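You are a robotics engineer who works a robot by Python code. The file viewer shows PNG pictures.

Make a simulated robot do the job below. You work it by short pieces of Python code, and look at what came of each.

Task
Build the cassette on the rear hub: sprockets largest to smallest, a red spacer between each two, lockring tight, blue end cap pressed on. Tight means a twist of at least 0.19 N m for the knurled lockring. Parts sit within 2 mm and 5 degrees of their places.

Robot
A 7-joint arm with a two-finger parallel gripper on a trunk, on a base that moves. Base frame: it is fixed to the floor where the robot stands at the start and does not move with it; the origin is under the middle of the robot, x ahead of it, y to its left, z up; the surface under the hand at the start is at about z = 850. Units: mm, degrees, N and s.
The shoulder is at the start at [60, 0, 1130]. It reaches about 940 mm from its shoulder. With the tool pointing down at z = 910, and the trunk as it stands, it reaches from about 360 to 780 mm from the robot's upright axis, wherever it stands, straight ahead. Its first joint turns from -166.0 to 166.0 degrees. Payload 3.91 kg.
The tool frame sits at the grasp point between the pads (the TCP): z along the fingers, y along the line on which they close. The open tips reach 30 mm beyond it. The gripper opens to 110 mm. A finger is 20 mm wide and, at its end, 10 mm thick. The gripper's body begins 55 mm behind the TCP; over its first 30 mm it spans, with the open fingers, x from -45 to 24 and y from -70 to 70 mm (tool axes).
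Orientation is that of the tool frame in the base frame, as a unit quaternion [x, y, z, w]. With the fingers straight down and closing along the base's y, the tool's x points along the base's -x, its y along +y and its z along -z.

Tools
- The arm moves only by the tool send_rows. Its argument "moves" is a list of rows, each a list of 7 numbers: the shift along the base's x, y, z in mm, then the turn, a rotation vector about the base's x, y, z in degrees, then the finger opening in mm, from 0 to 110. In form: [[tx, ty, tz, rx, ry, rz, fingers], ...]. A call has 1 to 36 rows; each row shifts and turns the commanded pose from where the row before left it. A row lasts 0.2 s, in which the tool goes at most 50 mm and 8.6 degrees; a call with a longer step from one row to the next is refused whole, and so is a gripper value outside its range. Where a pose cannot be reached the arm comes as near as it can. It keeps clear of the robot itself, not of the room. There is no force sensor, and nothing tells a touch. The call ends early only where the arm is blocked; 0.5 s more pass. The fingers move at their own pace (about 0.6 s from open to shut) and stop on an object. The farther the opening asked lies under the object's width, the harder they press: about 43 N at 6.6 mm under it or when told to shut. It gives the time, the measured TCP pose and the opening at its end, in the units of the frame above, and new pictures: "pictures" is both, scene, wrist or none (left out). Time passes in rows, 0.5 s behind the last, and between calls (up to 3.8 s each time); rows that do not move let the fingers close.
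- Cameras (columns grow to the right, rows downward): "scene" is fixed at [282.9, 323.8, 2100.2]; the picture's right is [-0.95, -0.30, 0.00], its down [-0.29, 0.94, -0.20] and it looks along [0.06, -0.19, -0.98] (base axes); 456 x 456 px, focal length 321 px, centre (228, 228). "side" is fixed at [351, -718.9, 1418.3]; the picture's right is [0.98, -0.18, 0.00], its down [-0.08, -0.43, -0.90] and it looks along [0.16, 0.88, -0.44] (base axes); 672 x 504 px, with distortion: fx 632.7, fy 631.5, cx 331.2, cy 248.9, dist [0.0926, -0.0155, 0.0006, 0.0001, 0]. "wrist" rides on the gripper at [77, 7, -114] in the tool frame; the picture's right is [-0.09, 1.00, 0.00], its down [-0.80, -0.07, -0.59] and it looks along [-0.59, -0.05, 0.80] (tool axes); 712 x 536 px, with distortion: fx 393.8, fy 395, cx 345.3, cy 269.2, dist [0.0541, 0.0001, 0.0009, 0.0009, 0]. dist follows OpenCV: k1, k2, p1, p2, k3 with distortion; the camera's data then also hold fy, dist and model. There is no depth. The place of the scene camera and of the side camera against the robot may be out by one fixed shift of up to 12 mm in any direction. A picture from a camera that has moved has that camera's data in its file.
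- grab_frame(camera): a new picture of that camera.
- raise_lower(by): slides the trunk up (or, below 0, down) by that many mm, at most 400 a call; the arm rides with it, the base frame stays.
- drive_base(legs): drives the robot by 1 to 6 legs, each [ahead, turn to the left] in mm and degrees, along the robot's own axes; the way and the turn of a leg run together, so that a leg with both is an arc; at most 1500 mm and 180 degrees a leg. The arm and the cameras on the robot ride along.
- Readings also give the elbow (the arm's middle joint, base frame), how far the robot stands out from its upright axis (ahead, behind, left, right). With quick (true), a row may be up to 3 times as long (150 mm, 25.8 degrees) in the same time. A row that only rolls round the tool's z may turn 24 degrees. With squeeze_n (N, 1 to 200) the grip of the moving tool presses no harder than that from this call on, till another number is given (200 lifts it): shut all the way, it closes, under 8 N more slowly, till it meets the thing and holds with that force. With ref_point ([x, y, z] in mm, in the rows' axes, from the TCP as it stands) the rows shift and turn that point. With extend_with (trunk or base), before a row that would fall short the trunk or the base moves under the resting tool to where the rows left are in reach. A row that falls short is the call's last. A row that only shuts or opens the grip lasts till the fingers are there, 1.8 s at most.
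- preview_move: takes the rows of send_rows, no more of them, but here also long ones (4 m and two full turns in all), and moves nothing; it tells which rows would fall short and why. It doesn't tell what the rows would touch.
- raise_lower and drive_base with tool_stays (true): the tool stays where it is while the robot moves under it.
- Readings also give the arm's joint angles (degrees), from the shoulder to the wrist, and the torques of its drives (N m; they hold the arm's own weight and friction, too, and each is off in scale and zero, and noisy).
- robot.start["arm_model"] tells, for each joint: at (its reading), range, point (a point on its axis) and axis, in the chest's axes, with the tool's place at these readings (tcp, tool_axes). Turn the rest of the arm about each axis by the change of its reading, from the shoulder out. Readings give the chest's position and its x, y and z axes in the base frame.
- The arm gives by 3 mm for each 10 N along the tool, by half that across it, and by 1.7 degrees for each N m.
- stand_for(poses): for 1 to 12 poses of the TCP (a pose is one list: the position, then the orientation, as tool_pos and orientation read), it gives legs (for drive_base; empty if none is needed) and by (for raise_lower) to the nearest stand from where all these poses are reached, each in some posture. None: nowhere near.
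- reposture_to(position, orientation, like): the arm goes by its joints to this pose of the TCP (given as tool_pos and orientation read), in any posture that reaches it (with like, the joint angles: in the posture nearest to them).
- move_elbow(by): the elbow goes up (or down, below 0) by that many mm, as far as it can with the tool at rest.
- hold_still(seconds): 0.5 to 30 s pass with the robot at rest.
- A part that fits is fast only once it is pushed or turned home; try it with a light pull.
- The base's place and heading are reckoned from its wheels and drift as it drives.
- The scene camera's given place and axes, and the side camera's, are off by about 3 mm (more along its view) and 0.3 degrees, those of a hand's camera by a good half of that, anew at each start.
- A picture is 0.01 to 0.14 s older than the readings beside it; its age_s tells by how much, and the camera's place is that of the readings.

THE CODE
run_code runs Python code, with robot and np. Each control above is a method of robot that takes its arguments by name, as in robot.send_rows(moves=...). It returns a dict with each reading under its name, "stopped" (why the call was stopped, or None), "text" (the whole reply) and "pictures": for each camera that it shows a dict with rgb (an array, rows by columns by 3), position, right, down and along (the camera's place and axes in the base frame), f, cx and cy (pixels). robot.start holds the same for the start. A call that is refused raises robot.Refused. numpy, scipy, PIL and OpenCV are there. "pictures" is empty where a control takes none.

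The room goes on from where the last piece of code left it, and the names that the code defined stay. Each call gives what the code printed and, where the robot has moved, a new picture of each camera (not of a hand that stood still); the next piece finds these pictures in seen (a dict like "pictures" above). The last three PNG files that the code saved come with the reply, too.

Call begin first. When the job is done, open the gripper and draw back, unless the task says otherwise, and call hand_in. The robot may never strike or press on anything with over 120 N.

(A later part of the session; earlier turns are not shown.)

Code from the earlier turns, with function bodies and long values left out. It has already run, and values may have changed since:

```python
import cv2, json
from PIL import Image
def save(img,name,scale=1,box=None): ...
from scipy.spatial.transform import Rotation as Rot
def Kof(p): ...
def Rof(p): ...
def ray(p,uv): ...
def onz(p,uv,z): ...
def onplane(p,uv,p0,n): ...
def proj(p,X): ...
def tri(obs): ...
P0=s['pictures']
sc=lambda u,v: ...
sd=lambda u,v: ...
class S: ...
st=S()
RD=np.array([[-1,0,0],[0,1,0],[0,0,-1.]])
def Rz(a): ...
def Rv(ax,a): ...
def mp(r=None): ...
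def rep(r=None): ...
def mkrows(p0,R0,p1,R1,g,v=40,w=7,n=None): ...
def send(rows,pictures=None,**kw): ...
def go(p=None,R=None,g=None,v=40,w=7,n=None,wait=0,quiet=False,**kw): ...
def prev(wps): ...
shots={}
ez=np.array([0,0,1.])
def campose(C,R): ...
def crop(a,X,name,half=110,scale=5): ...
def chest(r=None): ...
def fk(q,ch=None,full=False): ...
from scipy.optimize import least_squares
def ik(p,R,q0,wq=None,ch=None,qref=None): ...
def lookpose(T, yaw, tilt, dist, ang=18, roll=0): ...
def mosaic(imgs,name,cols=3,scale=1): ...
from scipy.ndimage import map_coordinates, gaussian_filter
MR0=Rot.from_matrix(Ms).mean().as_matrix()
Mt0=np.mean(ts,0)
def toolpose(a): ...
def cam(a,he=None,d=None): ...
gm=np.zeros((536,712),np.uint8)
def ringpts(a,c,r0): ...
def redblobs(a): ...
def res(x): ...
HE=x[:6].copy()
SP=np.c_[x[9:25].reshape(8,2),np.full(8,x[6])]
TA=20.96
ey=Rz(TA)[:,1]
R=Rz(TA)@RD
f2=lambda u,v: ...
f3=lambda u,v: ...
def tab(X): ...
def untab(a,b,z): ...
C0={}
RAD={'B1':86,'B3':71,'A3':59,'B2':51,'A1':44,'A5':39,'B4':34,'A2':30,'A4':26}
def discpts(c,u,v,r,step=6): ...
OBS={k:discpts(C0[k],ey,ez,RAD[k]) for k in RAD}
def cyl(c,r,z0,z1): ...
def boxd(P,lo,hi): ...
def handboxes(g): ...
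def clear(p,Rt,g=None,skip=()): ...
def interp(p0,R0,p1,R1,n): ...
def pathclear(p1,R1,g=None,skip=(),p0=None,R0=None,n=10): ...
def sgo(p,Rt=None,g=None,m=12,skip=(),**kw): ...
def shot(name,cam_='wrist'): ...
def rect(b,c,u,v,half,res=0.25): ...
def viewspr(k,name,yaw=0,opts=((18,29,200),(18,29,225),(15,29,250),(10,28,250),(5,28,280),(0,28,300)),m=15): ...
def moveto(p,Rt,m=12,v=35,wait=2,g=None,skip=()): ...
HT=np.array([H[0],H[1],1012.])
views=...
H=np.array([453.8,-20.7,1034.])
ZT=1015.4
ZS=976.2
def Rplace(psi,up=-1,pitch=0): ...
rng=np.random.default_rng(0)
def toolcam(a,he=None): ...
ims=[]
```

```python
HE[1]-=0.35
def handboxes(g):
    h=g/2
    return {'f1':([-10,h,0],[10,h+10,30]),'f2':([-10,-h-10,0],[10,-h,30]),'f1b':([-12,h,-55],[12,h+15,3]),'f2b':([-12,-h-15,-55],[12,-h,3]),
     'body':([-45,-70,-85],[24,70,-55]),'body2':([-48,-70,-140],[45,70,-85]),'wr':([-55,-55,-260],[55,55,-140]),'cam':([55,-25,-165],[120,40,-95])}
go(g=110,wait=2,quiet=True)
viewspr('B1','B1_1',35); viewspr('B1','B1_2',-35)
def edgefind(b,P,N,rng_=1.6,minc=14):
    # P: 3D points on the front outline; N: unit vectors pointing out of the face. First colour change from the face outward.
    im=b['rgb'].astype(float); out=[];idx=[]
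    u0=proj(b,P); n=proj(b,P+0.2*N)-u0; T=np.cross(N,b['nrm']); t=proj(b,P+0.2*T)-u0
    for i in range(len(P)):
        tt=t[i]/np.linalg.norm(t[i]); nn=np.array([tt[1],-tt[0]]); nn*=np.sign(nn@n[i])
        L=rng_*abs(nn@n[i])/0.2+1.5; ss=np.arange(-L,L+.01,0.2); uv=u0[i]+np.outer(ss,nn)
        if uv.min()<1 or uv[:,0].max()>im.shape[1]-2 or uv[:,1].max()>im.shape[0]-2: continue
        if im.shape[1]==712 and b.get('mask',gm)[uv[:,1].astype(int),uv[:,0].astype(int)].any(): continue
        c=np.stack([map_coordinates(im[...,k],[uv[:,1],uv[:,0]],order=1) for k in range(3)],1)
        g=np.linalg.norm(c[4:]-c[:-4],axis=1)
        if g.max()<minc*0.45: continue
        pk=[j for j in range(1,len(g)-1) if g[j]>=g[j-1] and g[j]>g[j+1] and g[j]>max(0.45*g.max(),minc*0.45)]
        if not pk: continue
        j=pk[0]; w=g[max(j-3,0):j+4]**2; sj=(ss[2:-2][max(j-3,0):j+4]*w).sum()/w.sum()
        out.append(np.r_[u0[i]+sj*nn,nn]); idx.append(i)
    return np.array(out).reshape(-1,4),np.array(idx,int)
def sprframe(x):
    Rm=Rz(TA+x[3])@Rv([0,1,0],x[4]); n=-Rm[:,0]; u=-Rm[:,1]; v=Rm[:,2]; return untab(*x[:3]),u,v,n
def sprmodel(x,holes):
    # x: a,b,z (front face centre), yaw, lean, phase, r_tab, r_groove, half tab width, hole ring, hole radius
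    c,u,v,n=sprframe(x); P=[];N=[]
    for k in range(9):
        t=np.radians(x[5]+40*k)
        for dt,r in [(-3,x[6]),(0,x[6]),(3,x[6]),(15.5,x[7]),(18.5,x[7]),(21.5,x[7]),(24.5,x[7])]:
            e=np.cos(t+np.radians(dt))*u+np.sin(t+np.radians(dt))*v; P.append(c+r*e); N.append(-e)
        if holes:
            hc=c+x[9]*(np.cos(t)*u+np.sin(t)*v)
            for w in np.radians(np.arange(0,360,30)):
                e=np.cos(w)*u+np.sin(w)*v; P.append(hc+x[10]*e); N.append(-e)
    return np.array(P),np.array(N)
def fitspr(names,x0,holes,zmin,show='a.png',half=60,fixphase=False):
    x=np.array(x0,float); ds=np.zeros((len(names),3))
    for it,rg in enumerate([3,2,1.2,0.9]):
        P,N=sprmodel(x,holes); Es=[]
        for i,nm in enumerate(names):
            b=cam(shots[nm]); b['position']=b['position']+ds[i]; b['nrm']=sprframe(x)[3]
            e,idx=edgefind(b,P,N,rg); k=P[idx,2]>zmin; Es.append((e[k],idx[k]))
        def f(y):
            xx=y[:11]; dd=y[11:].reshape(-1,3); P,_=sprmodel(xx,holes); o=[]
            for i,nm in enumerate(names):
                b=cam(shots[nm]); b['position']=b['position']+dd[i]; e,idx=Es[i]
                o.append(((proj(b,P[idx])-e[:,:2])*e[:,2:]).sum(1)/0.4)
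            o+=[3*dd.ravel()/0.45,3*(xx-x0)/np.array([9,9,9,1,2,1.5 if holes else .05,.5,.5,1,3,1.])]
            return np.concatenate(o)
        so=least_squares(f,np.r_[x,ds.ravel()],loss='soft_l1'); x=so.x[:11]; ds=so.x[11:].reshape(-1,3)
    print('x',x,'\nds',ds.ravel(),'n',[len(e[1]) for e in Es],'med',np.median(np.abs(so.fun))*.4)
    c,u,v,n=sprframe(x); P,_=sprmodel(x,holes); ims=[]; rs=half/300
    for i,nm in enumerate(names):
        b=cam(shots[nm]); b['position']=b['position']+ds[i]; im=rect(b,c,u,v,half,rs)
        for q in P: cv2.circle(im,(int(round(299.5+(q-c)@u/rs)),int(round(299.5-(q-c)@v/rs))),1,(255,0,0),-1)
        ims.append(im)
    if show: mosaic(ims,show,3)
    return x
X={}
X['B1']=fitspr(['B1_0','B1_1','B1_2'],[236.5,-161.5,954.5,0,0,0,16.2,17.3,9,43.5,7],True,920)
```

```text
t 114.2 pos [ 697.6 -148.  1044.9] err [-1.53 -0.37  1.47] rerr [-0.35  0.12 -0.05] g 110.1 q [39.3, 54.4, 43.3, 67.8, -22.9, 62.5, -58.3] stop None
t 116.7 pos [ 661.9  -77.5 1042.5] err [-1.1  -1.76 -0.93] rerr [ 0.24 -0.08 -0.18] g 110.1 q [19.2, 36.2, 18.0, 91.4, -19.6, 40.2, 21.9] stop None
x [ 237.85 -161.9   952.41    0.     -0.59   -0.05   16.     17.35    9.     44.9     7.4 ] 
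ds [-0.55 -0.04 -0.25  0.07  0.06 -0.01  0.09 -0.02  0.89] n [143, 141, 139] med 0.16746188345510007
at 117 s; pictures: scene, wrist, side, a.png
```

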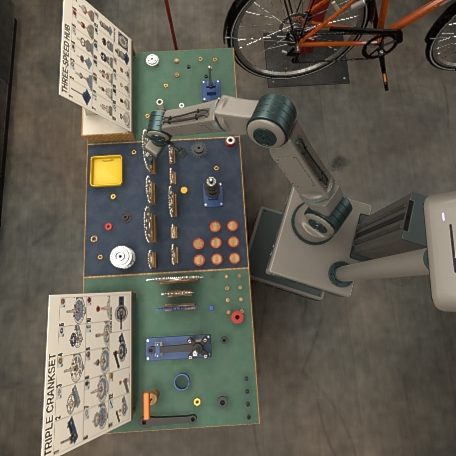

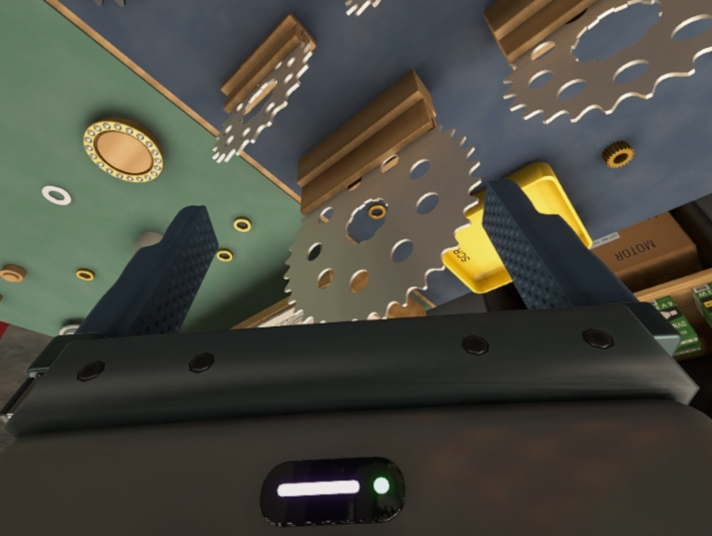

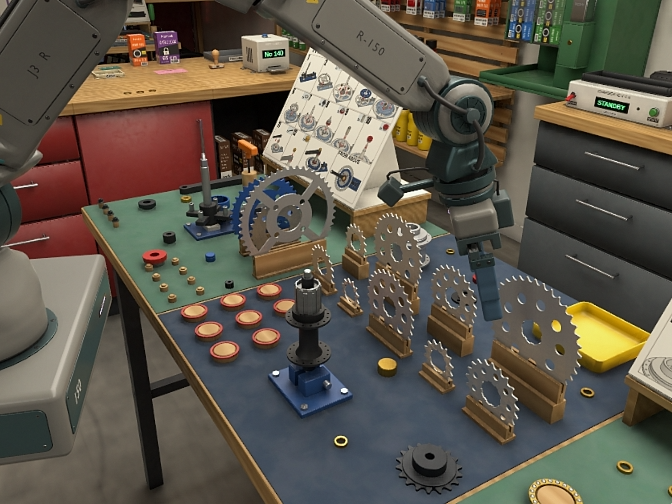

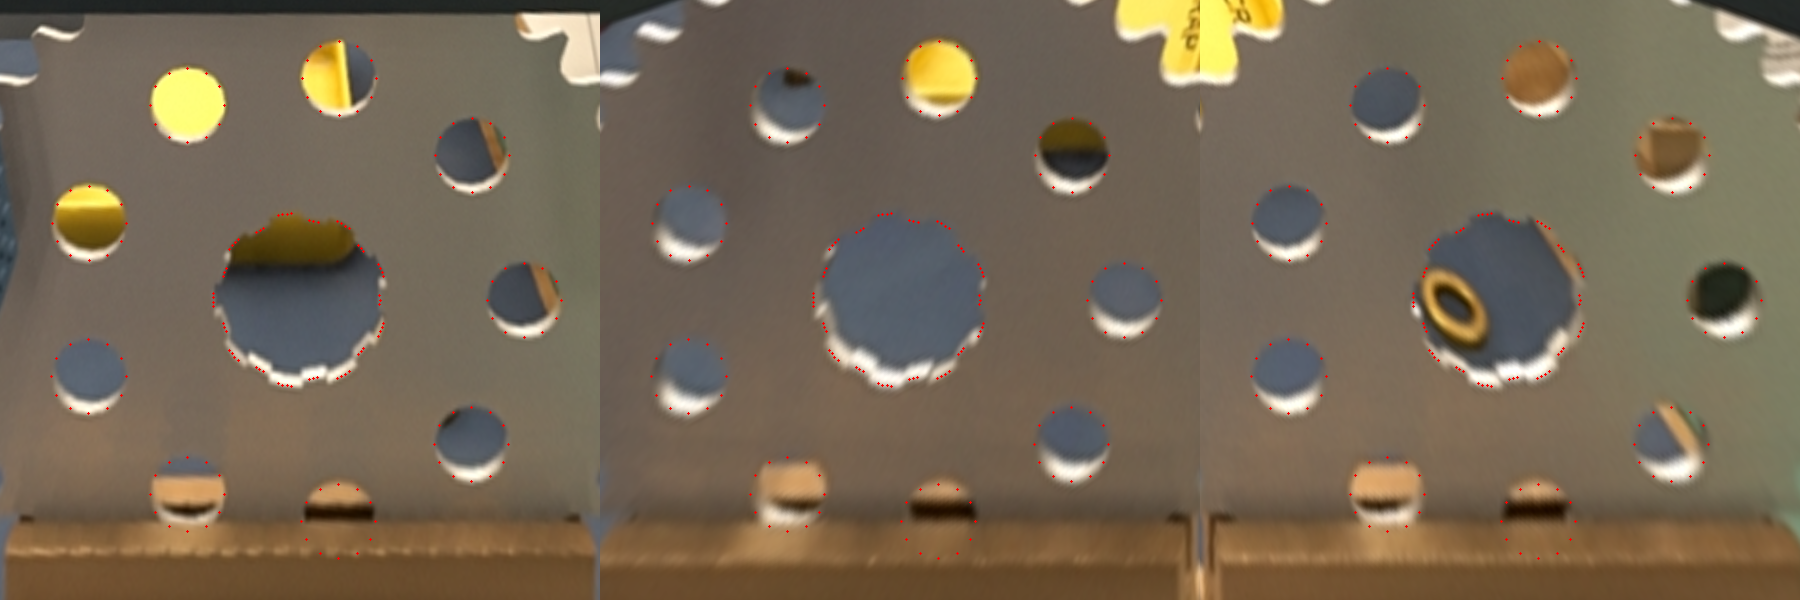

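```python
RG=Rz(TA+90)@RD
def settle(p,Rt,n=2,verbose=True,gain=(1,.6,.5,.5,.5)):
    # bring the measured pose to (p,Rt): re-sync the tracked aim from the readings
    for i in range(n):
        a=shot('_'); b=a['d']; pm,Rm=toolpose(a); pm=pm+b[:3]; Rm=Rot.from_rotvec(b[3:],degrees=True).as_matrix()@Rm
        e=pm-st.p; er=Rot.from_matrix(Rm@st.R.T).as_rotvec()
        st.p=st.p+gain[i]*e*0.85; st.R=Rot.from_rotvec(er*gain[i]*0.85).as_matrix()@st.R
        go(p,Rt,wait=2,quiet=True)
    a=shot('_'); pm=toolpose(a)[0]+a['d'][:3]
    if verbose: print('settled err',pm-p,Rot.from_matrix(a['tR']@Rt.T).as_rotvec(degrees=True))
    return pm
def cen(k): return untab(X[k][0]+1,X[k][1],X[k][2])
C0['B1']=cen('B1'); RAD['B1']=84; OBS['B1']=discpts(C0['B1'],ey,ez,84)
go(st.p+[0,0,70],g=30,quiet=True)
pg=cen('B1')+[0,0,65]
moveto(pg+[0,0,60],RG,g=30)
settle(pg+[0,0,60],RG)
a=shot('B1_e'); b=cam(a)
def overlay(b,Ps,name,box,scale=4,cols=((255,0,0),(0,255,0),(0,255,255),(255,255,0)),gain=1):
    x0,y0,x1,y1=box; im=cv2.resize(b['rgb'][y0:y1,x0:x1],None,fx=scale,fy=scale,interpolation=cv2.INTER_CUBIC)
    if gain!=1: im=np.clip(im*float(gain),0,255).astype(np.uint8)
    for P,c in zip(Ps,cols*9):
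        for u in np.atleast_2d(proj(b,P)): cv2.circle(im,(int(round((u[0]-x0+.5)*scale-.5)),int(round((u[1]-y0+.5)*scale-.5))),1,c,-1)
    if name: Image.fromarray(im).save(name)
    return im
def circ(c,u,v,r,n=60,a0=0,a1=360):
    t=np.radians(np.linspace(a0,a1,n,endpoint=False)); return np.array(c)+r*(np.outer(np.cos(t),u)+np.outer(np.sin(t),v))
c,u,v,n=sprframe(X['B1'])
overlay(b,[circ(c,u,v,83),circ(c-2*n,u,v,83)],'a.png',(230,0,470,330),4)
```

```text
t 121.8 pos [ 735.1  -88.8 1078.8] err [ 0.34 -2.35  1.39] rerr [-0.06 -0.09  0.07] g 30.3 q [23.1, 59.3, 42.2, 48.2, -35.7, 82.3, -103.7] stop None
settled err [ 0.16 -0.76  0.44] [-0.04 -0.25 -0.18]
at 123 s; pictures: scene, wrist, side, a.png
```

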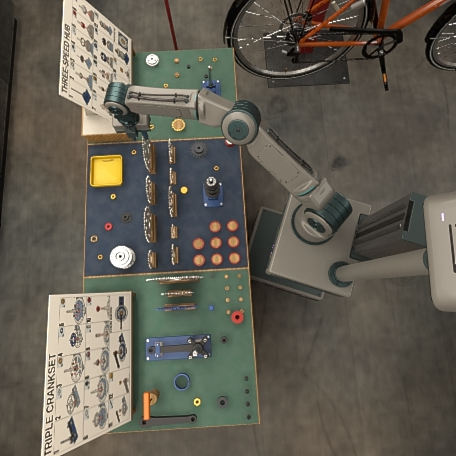

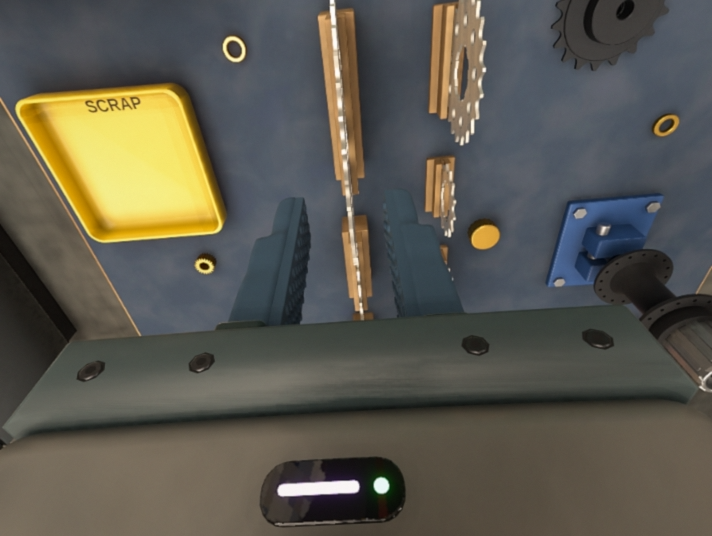

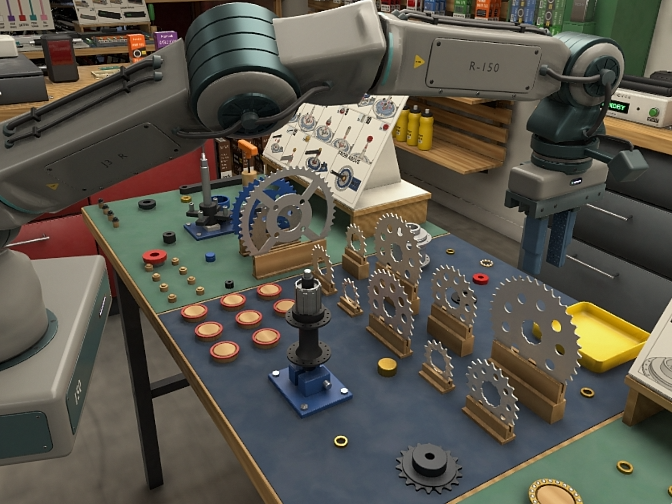

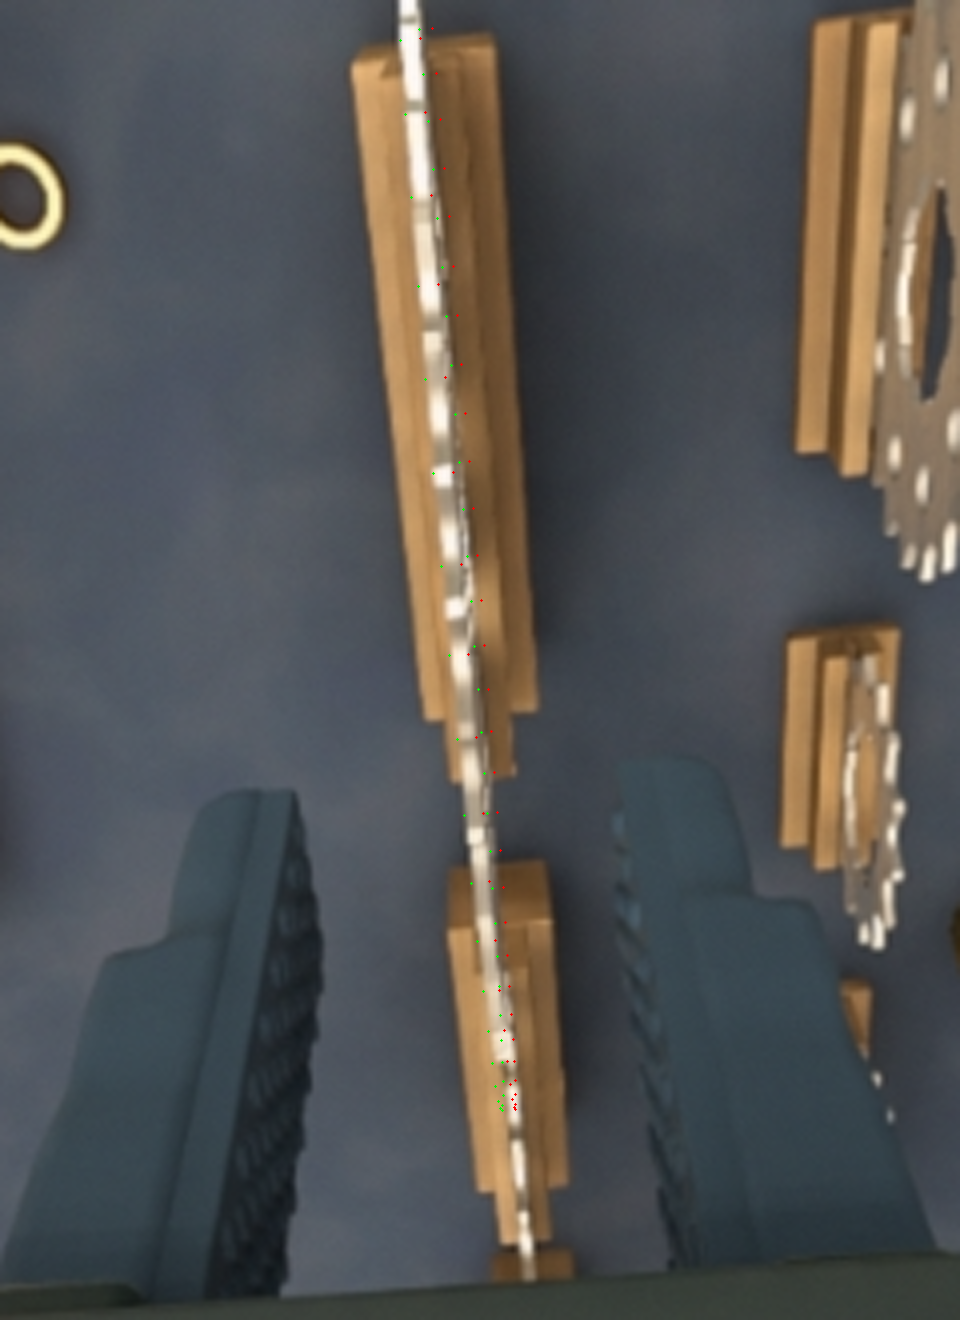

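```python
go(pg,RG,g=20,v=15,wait=2)
pm=settle(pg,RG,n=2,gain=(.5,.4))
a0=shot('B1_g0')
r=go(g=0,wait=4); a1=shot('B1_g1')
print(toolpose(a0)[0]+a0['d'][:3]-pg,toolpose(a1)[0]+a1['d'][:3]-pg)
go(pg+[0,0,8],v=3); 
go(pg+[0,0,60],v=10,wait=1); a2=shot('B1_g2')
mosaic([cv2.resize(a['rgb'][0:330,270:420],None,fx=3.5,fy=3.5,interpolation=cv2.INTER_CUBIC) for a in (a0,a1,a2)],'a.png',3)
```

```text
t 124.6 pos [ 734.7  -88.4 1016.7] err [-0.06 -1.95 -0.71] rerr [-0.16 -0.03  0.07] g 20.0 q [24.5, 62.3, 42.7, 53.5, -38.4, 75.8, -101.4] stop None
settled err [0.06 0.09 0.59] [-0.16 -0.03  0.07]
t 127.3 pos [ 734.4  -87.  1017.4] err [-0.36 -0.55 -0.01] rerr [-0.13 -0.19 -0.02] g 1.2 q [24.5, 62.4, 42.7, 53.2, -38.4, 75.6, -101.4] stop None
[0.06 0.09 0.59] [-0.26 -0.7  -0.3 ]
t 128.4 pos [ 735.6  -86.4 1024.8] err [ 0.84  0.05 -0.61] rerr [-0.06 -0.09  0.14] g 1.2 q [24.1, 62.2, 42.7, 52.2, -38.1, 76.9, -101.7] stop None
t 130.2 pos [ 735.2  -86.7 1076.4] err [ 0.44 -0.25 -1.01] rerr [-0.06 -0.09  0.14] g 1.2 q [23.2, 59.5, 43.1, 48.1, -36.6, 82.6, -103.4] stop None
at 130 s; pictures: scene, wrist, side, a.png
```

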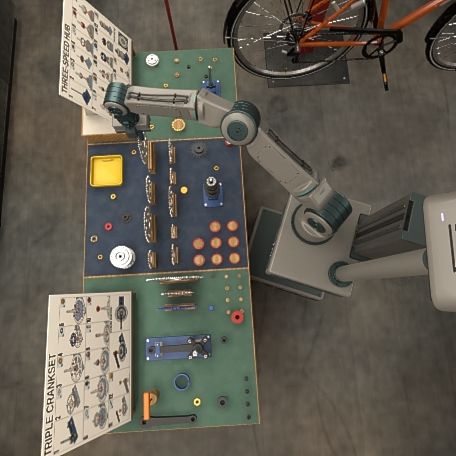

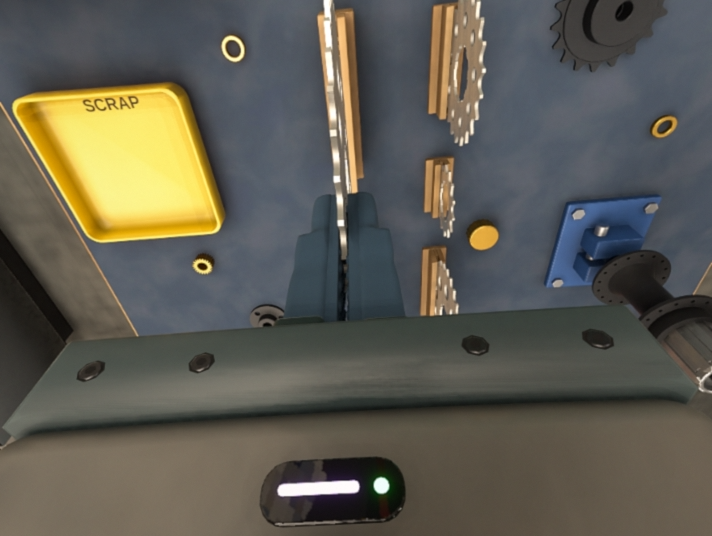

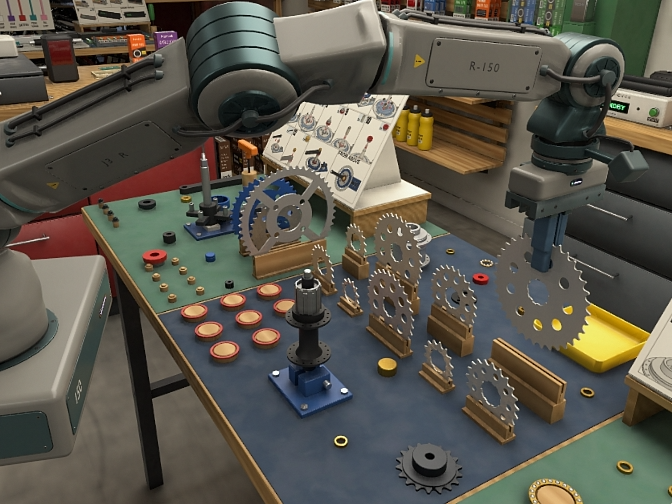

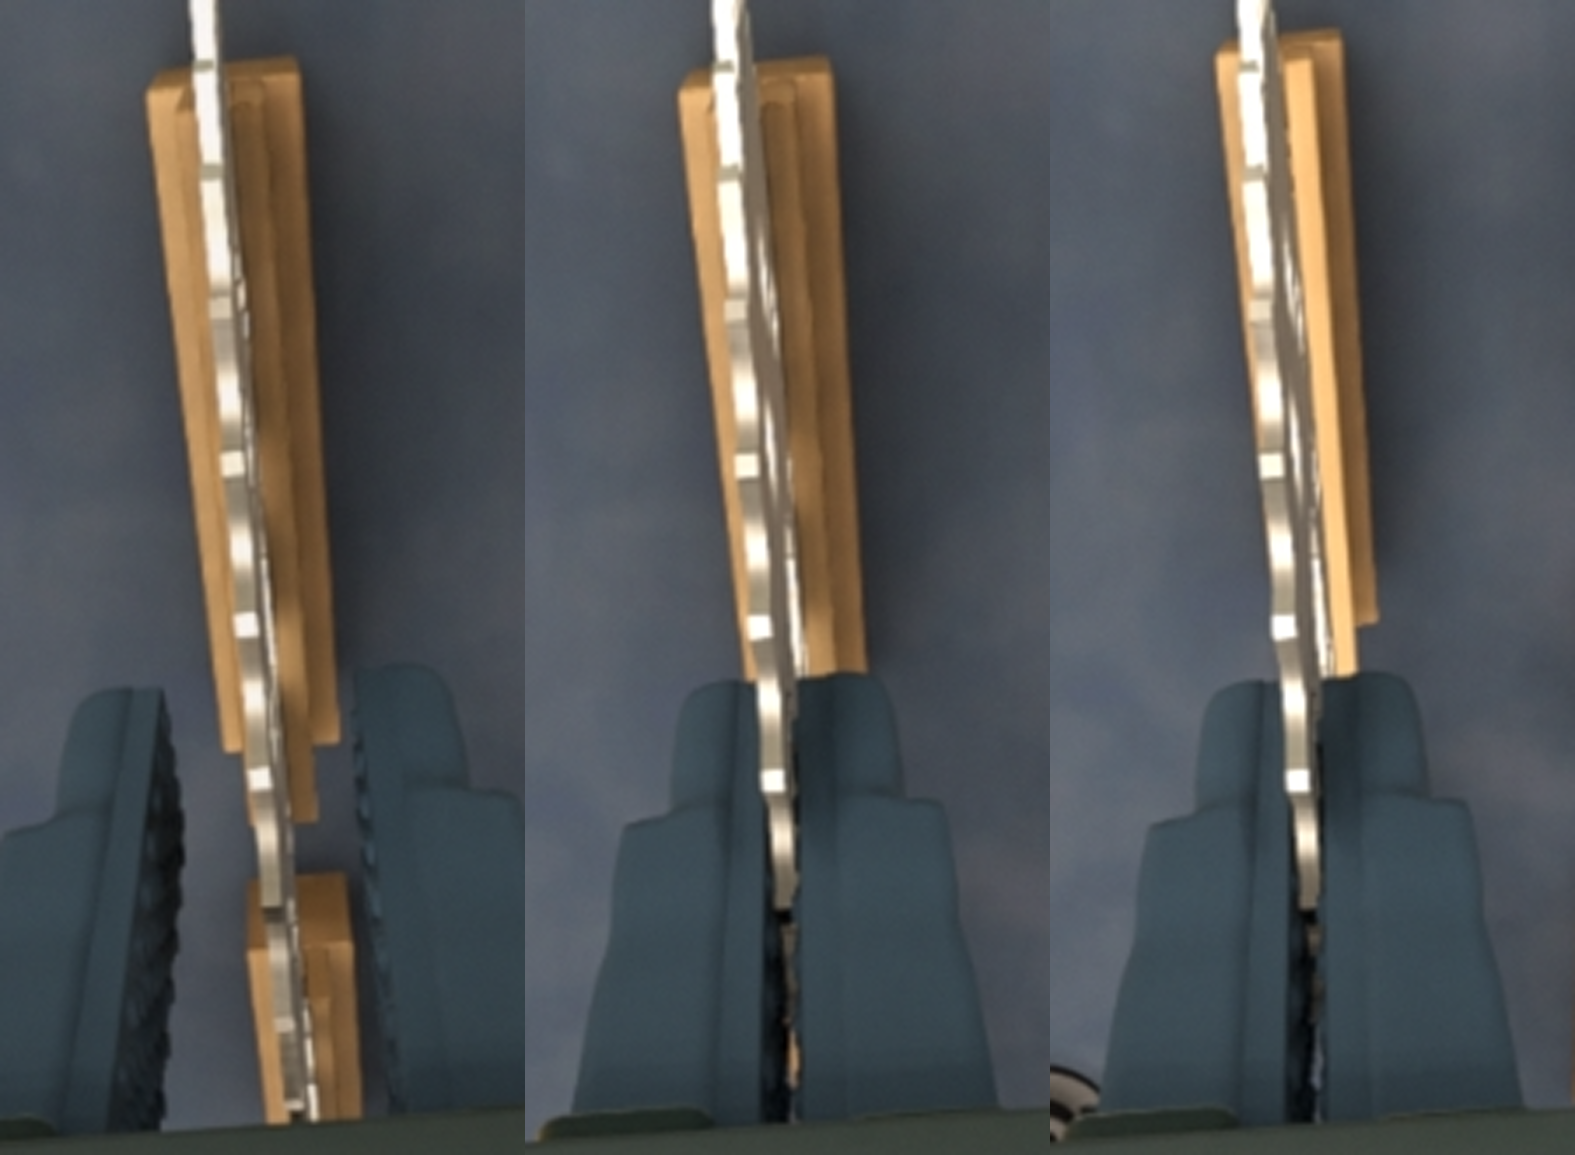

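```python
PSI=-59.; RP=Rplace(PSI,-1); U=RP[:,2]
go([690,-70,1180],RG,v=30,quiet=True)
go([560,0,1220],Rz(80)@RD,v=35)
hubp=lambda d,z: np.array([H[0],H[1],z])-U*d
wps=[([450,60,1220],Rz(31)@RD),(hubp(65,1170),Rplace(PSI,-1,45)),(hubp(65,1100),RP),(hubp(65,980),RP)]
print(np.round(Rplace(PSI,-1,90)-Rz(31)@RD,3))
print(prev(wps))
q=np.array(st.last['joint angles']);p,Rt=st.p,st.R
for p1,R1 in wps:
    for pp,RR in interp(p,Rt,p1,R1,4): q,e=ik(pp,RR,q); print(np.round(q),round(e,1),np.round(fk(q,full=True)[2][3]),clear(pp,RR,skip=['B1']))
    p,Rt=np.array(p1,float),R1
```

```text
t 133.2 pos [ 560.8   -0.6 1220.7] err [ 0.8 -0.6  0.7] rerr [0.09 0.07 0.02] g 1.2 q [35.0, 23.6, 48.1, 87.0, -17.7, 77.5, -65.5] stop None
[[-0.  0.  0.]
 [ 0.  0. -0.]
 [-0. -0. -0.]]
every row is in reach
[ 35.  18.  47.  93. -14.  75. -54.] 0.0 [ 193.  -59. 1481.] (np.float64(169.7), 'hub', 'f1')
[ 35.  13.  46.  98. -10.  73. -43.] 0.0 [ 167.  -41. 1493.] (np.float64(165.7), 'hub', 'f1')
[ 35.   8.  45. 103.  -6.  71. -31.] 0.0 [ 140.  -22. 1501.] (np.float64(164.4), 'hub', 'f2')
[ 35.   3.  45. 107.  -2.  70. -20.] 0.0 [ 114.   -3. 1507.] (np.float64(167.9), 'hub', 'f2')
[ 34.  -1.  47. 113. -11.  64. -13.] 0.0 [  93.   12. 1509.] (np.float64(155.0), 'hub', 'f2')
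[ 33.  -3.  50. 119. -23.  59.  -3.] 0.0 [  79.   23. 1509.] (np.float64(142.9), 'hub', 'f1')
[ 32.  -4.  54. 125. -37.  58.  11.] 0.0 [  74.   29. 1509.] (np.float64(129.2), 'hub', 'f1')
[ 29.  -1.  57. 130. -52.  61.  28.] 0.0 [  85.   24. 1509.] (np.float64(116.9), 'hub', 'f1')
[ 21.   8.  57. 134. -68.  73.  47.] 0.0 [ 139.    5. 1502.] (np.float64(101.7), 'hub', 'f1')
[ 11.  18.  53. 137. -78.  88.  61.] 0.0 [ 203.    5. 1483.] (np.float64(87.8), 'hub', 'f1')
[  2.  28.  46. 138. -84. 101.  72.] 0.0 [ 263.   21. 1451.] (np.float64(74.9), 'hub', 'f1')
[ -5.  38.  39. 138. -88. 113.  81.] 0.0 [ 312.   47. 1412.] (np.float64(63.1), 'hub', 'f1')
[ -6.  43.  36. 138. -88. 114.  86.] 0.0 [ 337.   56. 1385.] (np.float64(38.2), 'hub', 'f1')
[ -8.  49.  34. 137. -89. 115.  90.] 0.0 [ 359.   64. 1357.] (np.float64(22.7), 'hub', 'f1')
[-10.  53.  32. 135. -90. 115.  94.] 0.0 [ 376.   75. 1329.] (np.float64(17.0), 'hub', 'f2')
[-11.  58.  29. 133. -90. 115.  97.] 0.0 [ 391.   84. 1300.] (np.float64(1.0), 'hub', 'f1')
at 133 s; pictures: scene, wrist, side
```

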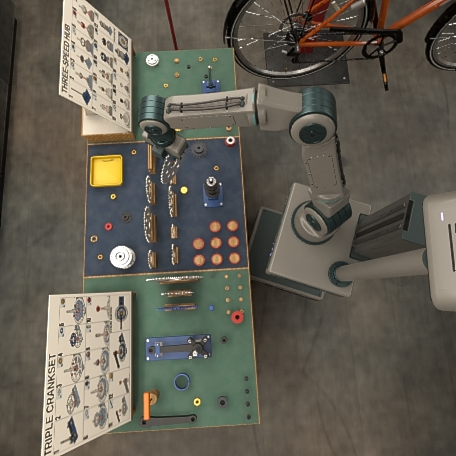

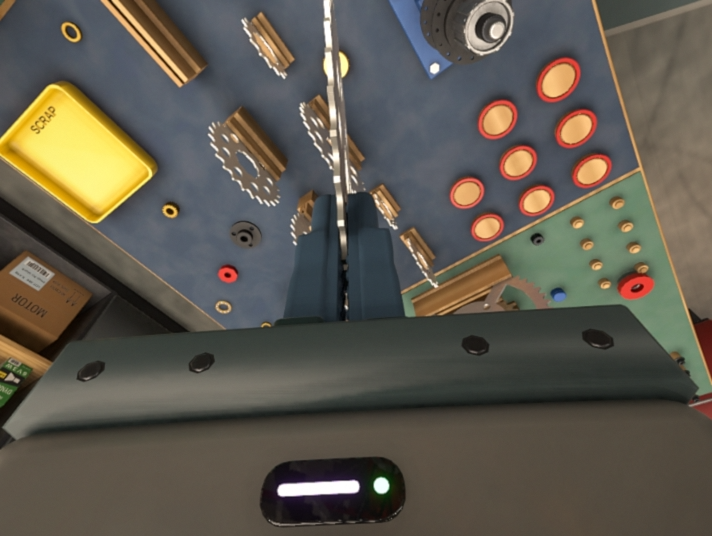

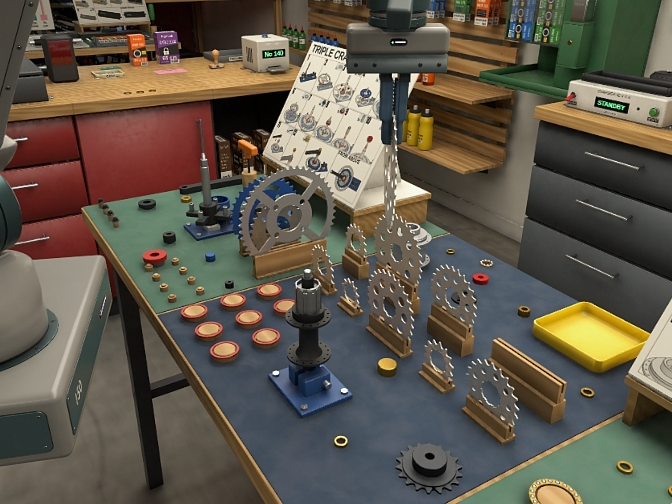

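```python
r=robot.move_elbow(by=60); st.last=r; rep(); print(r['elbow'])
go(*wps[0],v=35); print(st.last['elbow'])
```

```text
t 134.1 pos [ 561.    -1.  1220.7] err [ 1.  -1.   0.7] rerr [0.01 0.16 0.18] g 1.2 q [28.7, 21.4, 38.4, 87.0, -13.4, 76.4, -69.1] stop None
[217.3, -58.5, 1471.6]
t 136.0 pos [ 449.7   61.2 1219.9] err [-0.3  1.2 -0.1] rerr [ 0.14 -0.08  0.32] g 1.2 q [24.7, 2.7, 34.7, 107.5, -1.5, 70.2, -20.7] stop None
[113.5, -1.8, 1507.1]
at 136 s; pictures: scene, wrist, side
```

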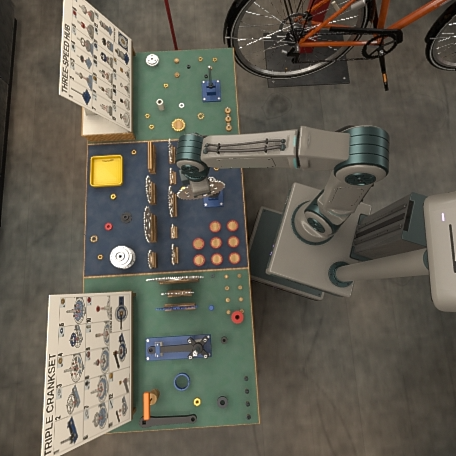

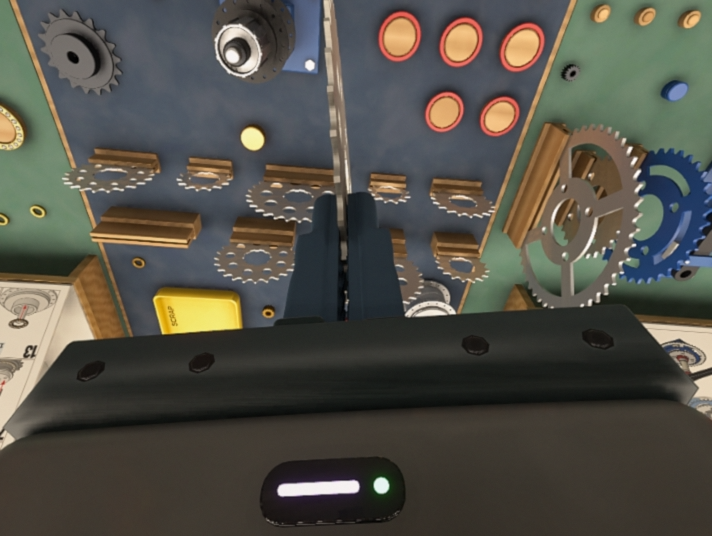

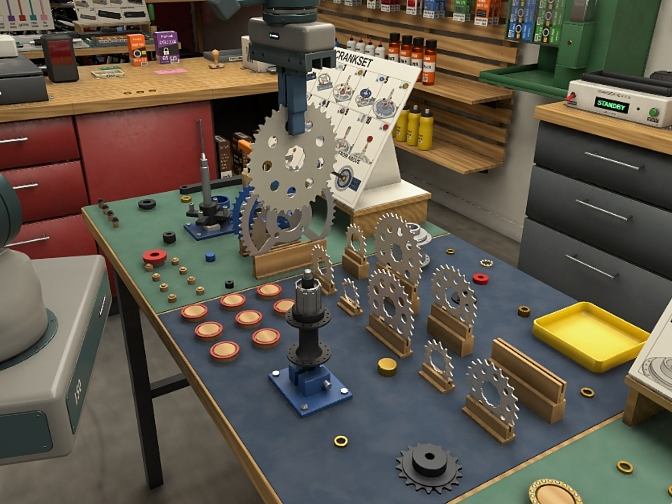

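```python
def repost(p,Rt,like):
    r=robot.reposture_to(position=[float(v) for v in p],orientation=[float(v) for v in Rot.from_matrix(Rt).as_quat()],like=[float(v) for v in like])
    st.last=r; st.p=np.array(p,float); st.R=Rt.copy(); rep()
    if r['stopped']: raise RuntimeError(r['text'])
def untwist(q3=0):
    q=np.array(st.last['joint angles']); q0=q.copy(); q0[0]-=(q[2]-q3); q0[2]=q3
    q,e=ik(st.p,st.R,q0,wq=[0,0,.05,0,0,0,0]); repost(st.p,st.R,q)
untwist(0)
print(prev(wps[1:]))
go(*wps[1],v=30,w=6)
go(*wps[2],v=30,w=6,wait=1); print(st.last['text'])
```

```text
t 137.6 pos [ 449.6   60.4 1220.4] err [-0.4  0.4  0.4] rerr [0.11 0.03 0.21] g 1.2 q [-2.9, 2.3, 6.0, 107.6, -0.1, 70.2, -22.2] stop None
every row is in reach
t 139.6 pos [ 419.6   35.  1170.4] err [-0.72 -0.02  0.4 ] rerr [-0.03 -0.04  0.15] g 1.2 q [-11.6, -0.8, 17.4, 130.5, -53.2, 61.8, 29.3] stop None
t 141.9 pos [ 420.3   35.7 1100.2] err [-0.02  0.68  0.2 ] rerr [ 0.18 -0.03  0.26] g 1.2 q [-31.0, 31.1, 9.7, 138.4, -82.8, 96.3, 80.0] stop None
time: 141.9
tool_pos: [420.3, 35.7, 1100.2]
orientation: [-0.19, 0.682, -0.68, 0.191]
grip_width: 1.2
joint angles: [-31.0, 31.1, 9.7, 138.4, -82.8, 96.3, 80.0]
joint torques: [-0.42, -14.76, 0.39, -1.92, -0.25, 1.62, 0.05]
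elbow: [251.8, 121.2, 1433.7]
joints allow a turn about the tool's z of: [90.0, -250.0]
trunk travel left (down, up): [-575.0, 35.0]
robot x, y, heading: [-1.5, 0.5, 0.0]
stands out: [444.0, 250.0, 268.0, 258.0]
chest position: [0.3, -0.7, 1130.6]
chest axes: [[1.0, 0.0, -0.0002], [0.0, 1.0, -0.0002], [0.0002, 0.0002, 1.0]]
at 142 s; pictures: scene, wrist, side
```

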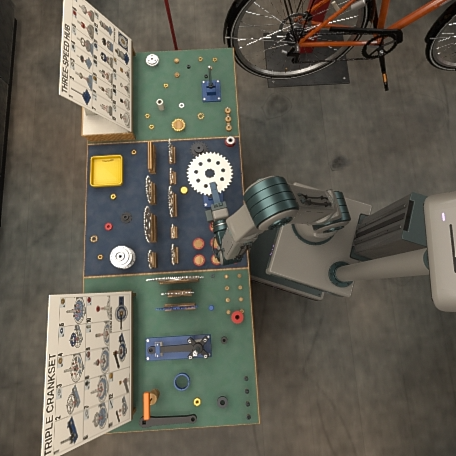

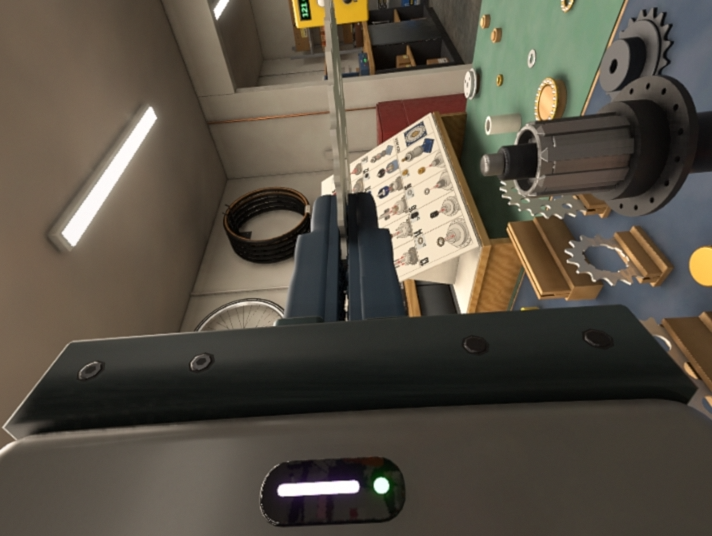

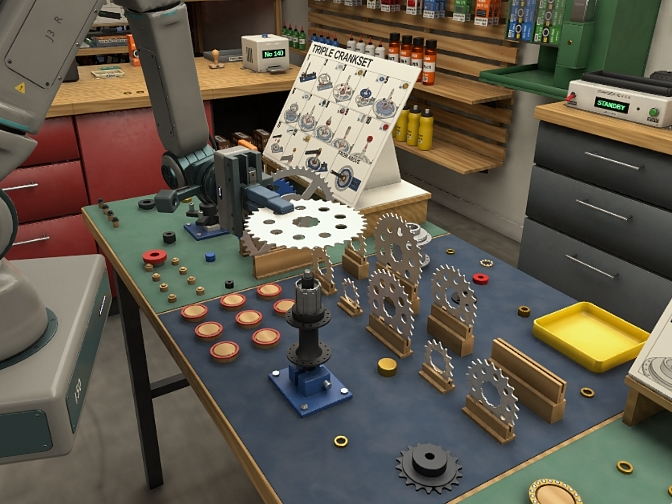

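```python
X_=np.array([1.,0,0]);Y_=np.array([0,1.,0])
def hubmodel(h=None):
    h=H if h is None else h
    return [circ([h[0],h[1],ZT],X_,Y_,16,36),circ([h[0],h[1],1034.4],X_,Y_,4,16),circ([h[0],h[1],1026.5],X_,Y_,7.5,20),circ([h[0],h[1],ZS],X_,Y_,21,36)]
a=shot('p0'); i0=overlay(cam(a),hubmodel(),None,(450,80,712,240),5,gain=1.5)
go(hubp(65,1045),RP,v=20,wait=1); settle(hubp(65,1045),RP)
a=shot('p1'); i1=overlay(cam(a),hubmodel(),None,(310,80,572,240),5,gain=1.5)
mosaic([i0,i1],'a.png',1)
sdv=shot('p1s','side'); save(sdv['rgb'],'b.png',6,(220,200,400,350))
```

```text
t 143.0 pos [ 420.1   36.8 1045.1] err [-0.22  1.78  0.1 ] rerr [-0.06 -0.1   0.28] g 1.2 q [-31.9, 41.3, 8.6, 136.6, -83.1, 96.0, 88.3] stop None
settled err [-0.25 -0.01  0.05] [ 0.   -0.   -0.33]
at 144 s; pictures: scene, wrist, side, a.png, b.png
```

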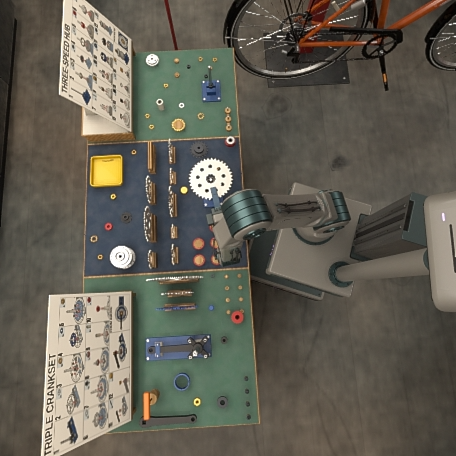

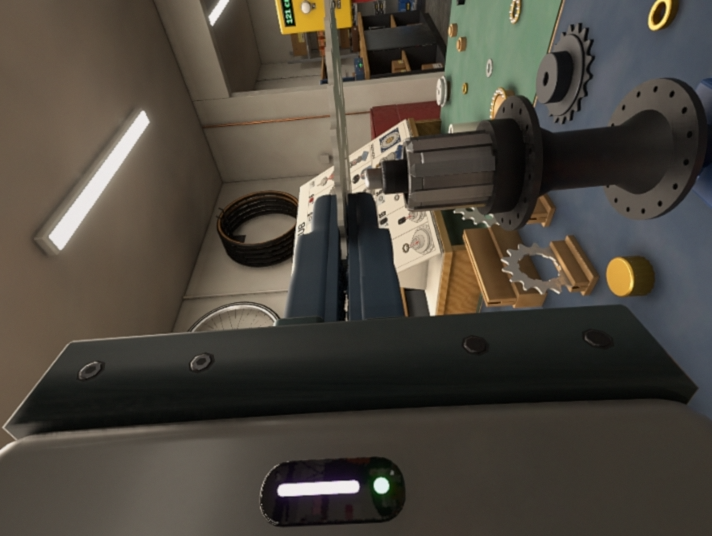

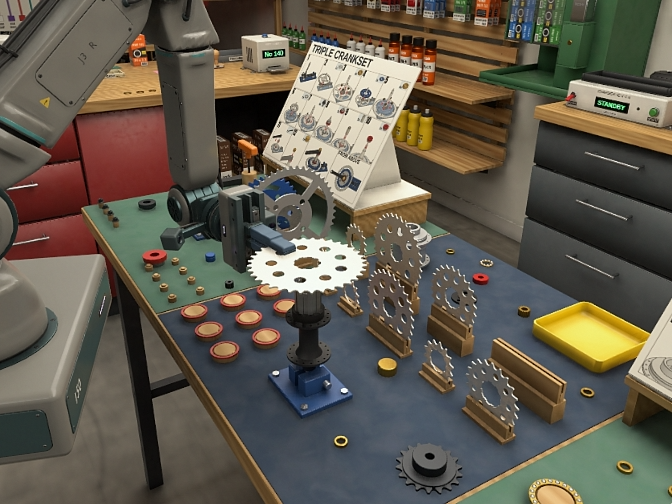

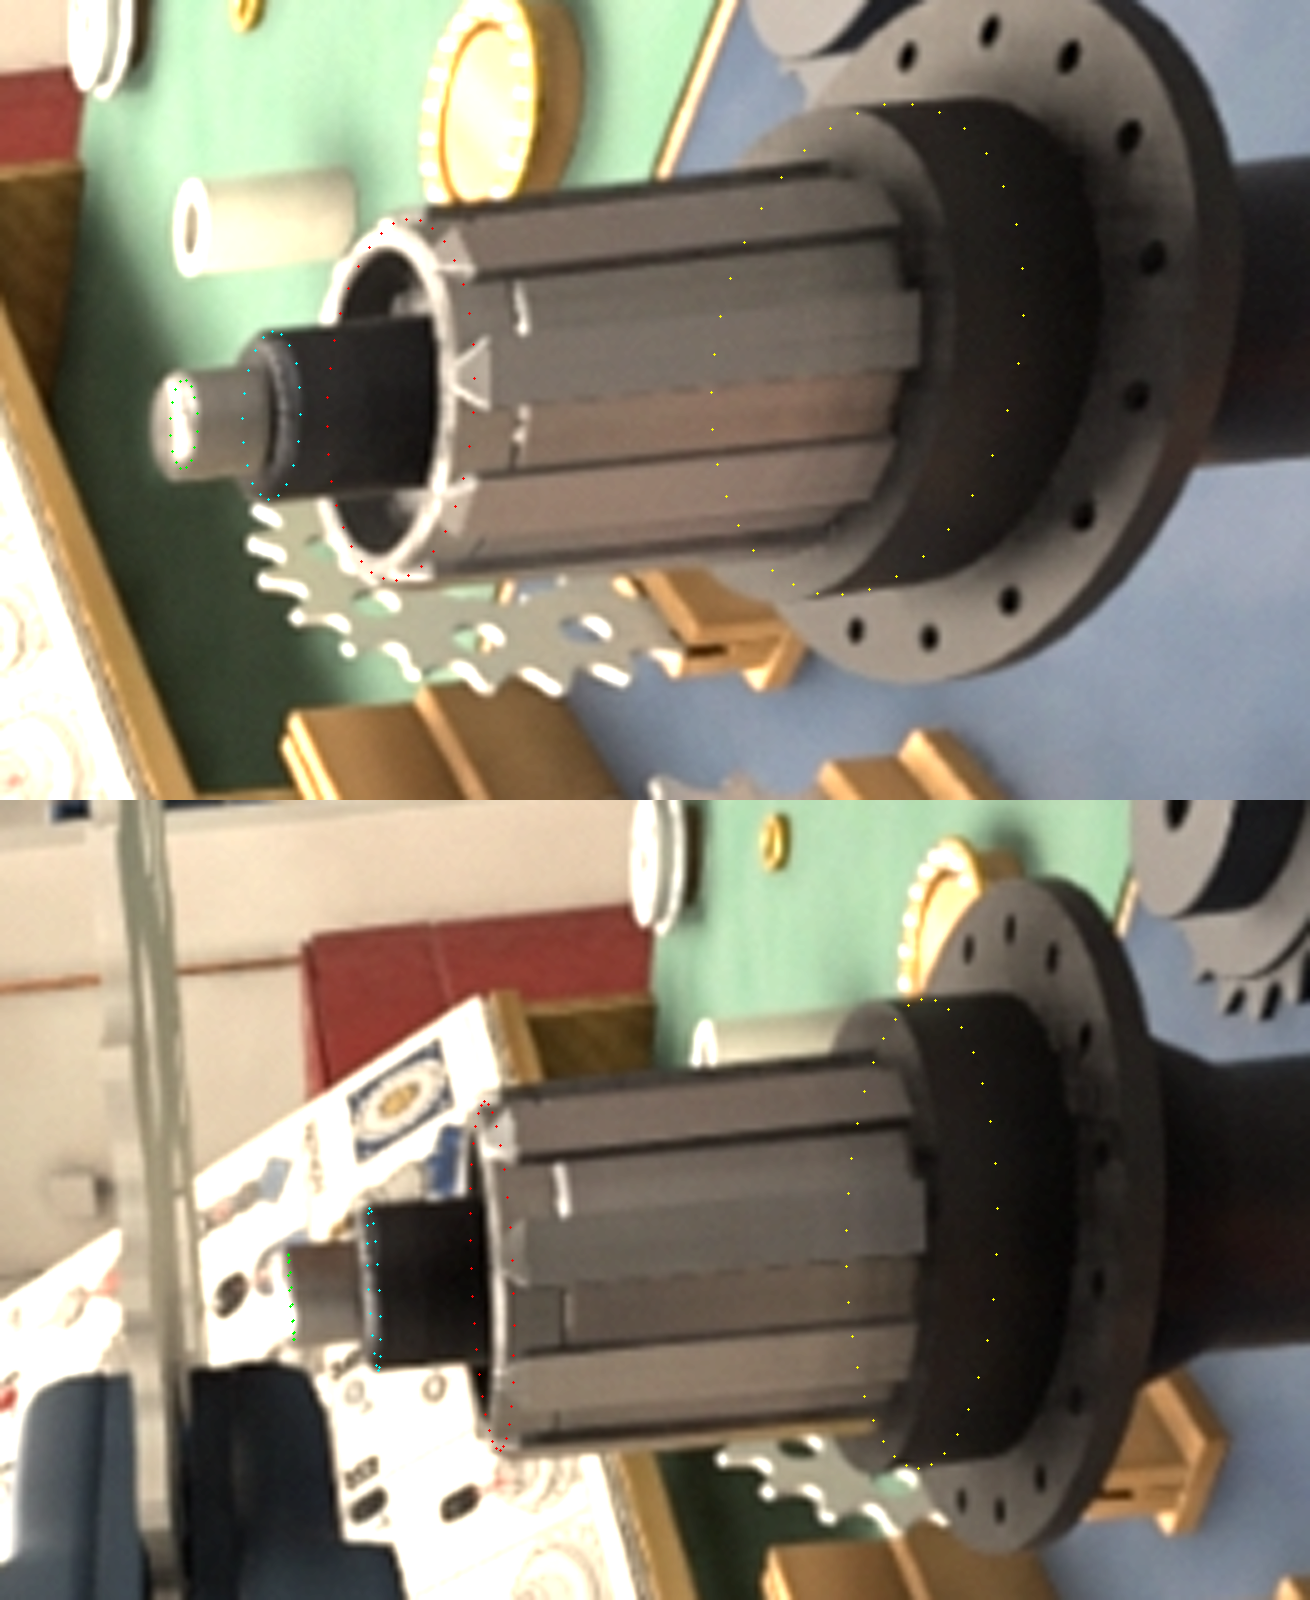

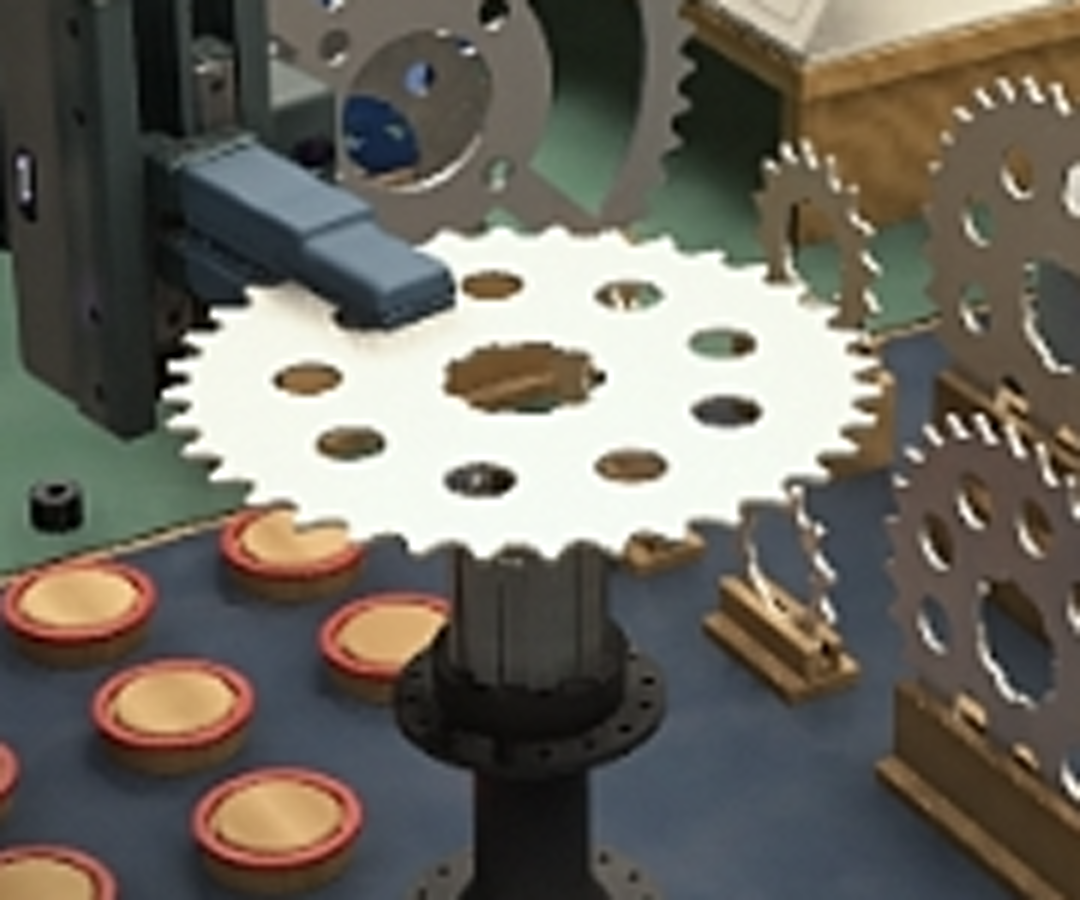

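```python
ZT=1016.3; ZS=980.3
SD0=dict(P0['side'])
def sidecam(img,d):
    Rc=Rot.from_rotvec(d[3:],degrees=True).as_matrix()@Rof(SD0); b=dict(SD0); b.update(rgb=img,position=SD0['position']+d[:3],right=Rc[:,0],down=Rc[:,1],along=Rc[:,2]); return b
img0=SD0['rgb']
im=img0.astype(int); m=((im[...,0]-im[...,1])>85).astype(np.uint8)
cs,_=cv2.findContours(m,cv2.RETR_EXTERNAL,cv2.CHAIN_APPROX_NONE)
el=[cv2.fitEllipse(c) for c in cs if len(c)>50 and cv2.contourArea(c)>200 and 280<c[:,0,1].mean()<370 and c[:,0,0].mean()<300]
pr=proj(SD0,SP); pts=[]
for e in el:
    j=np.linalg.norm(pr+[-4,-4]-e[0],axis=1).argmin(); print(np.round(e[0],1),np.round(e[1],1),pr[j]); 
    if e[1][1]>24: pts.append((SP[j]-[0,0,.5],np.array(e[0])))
save(img0,'a.png',12,(272,260,345,350))
```

```text
at 144 s; pictures: a.png
```

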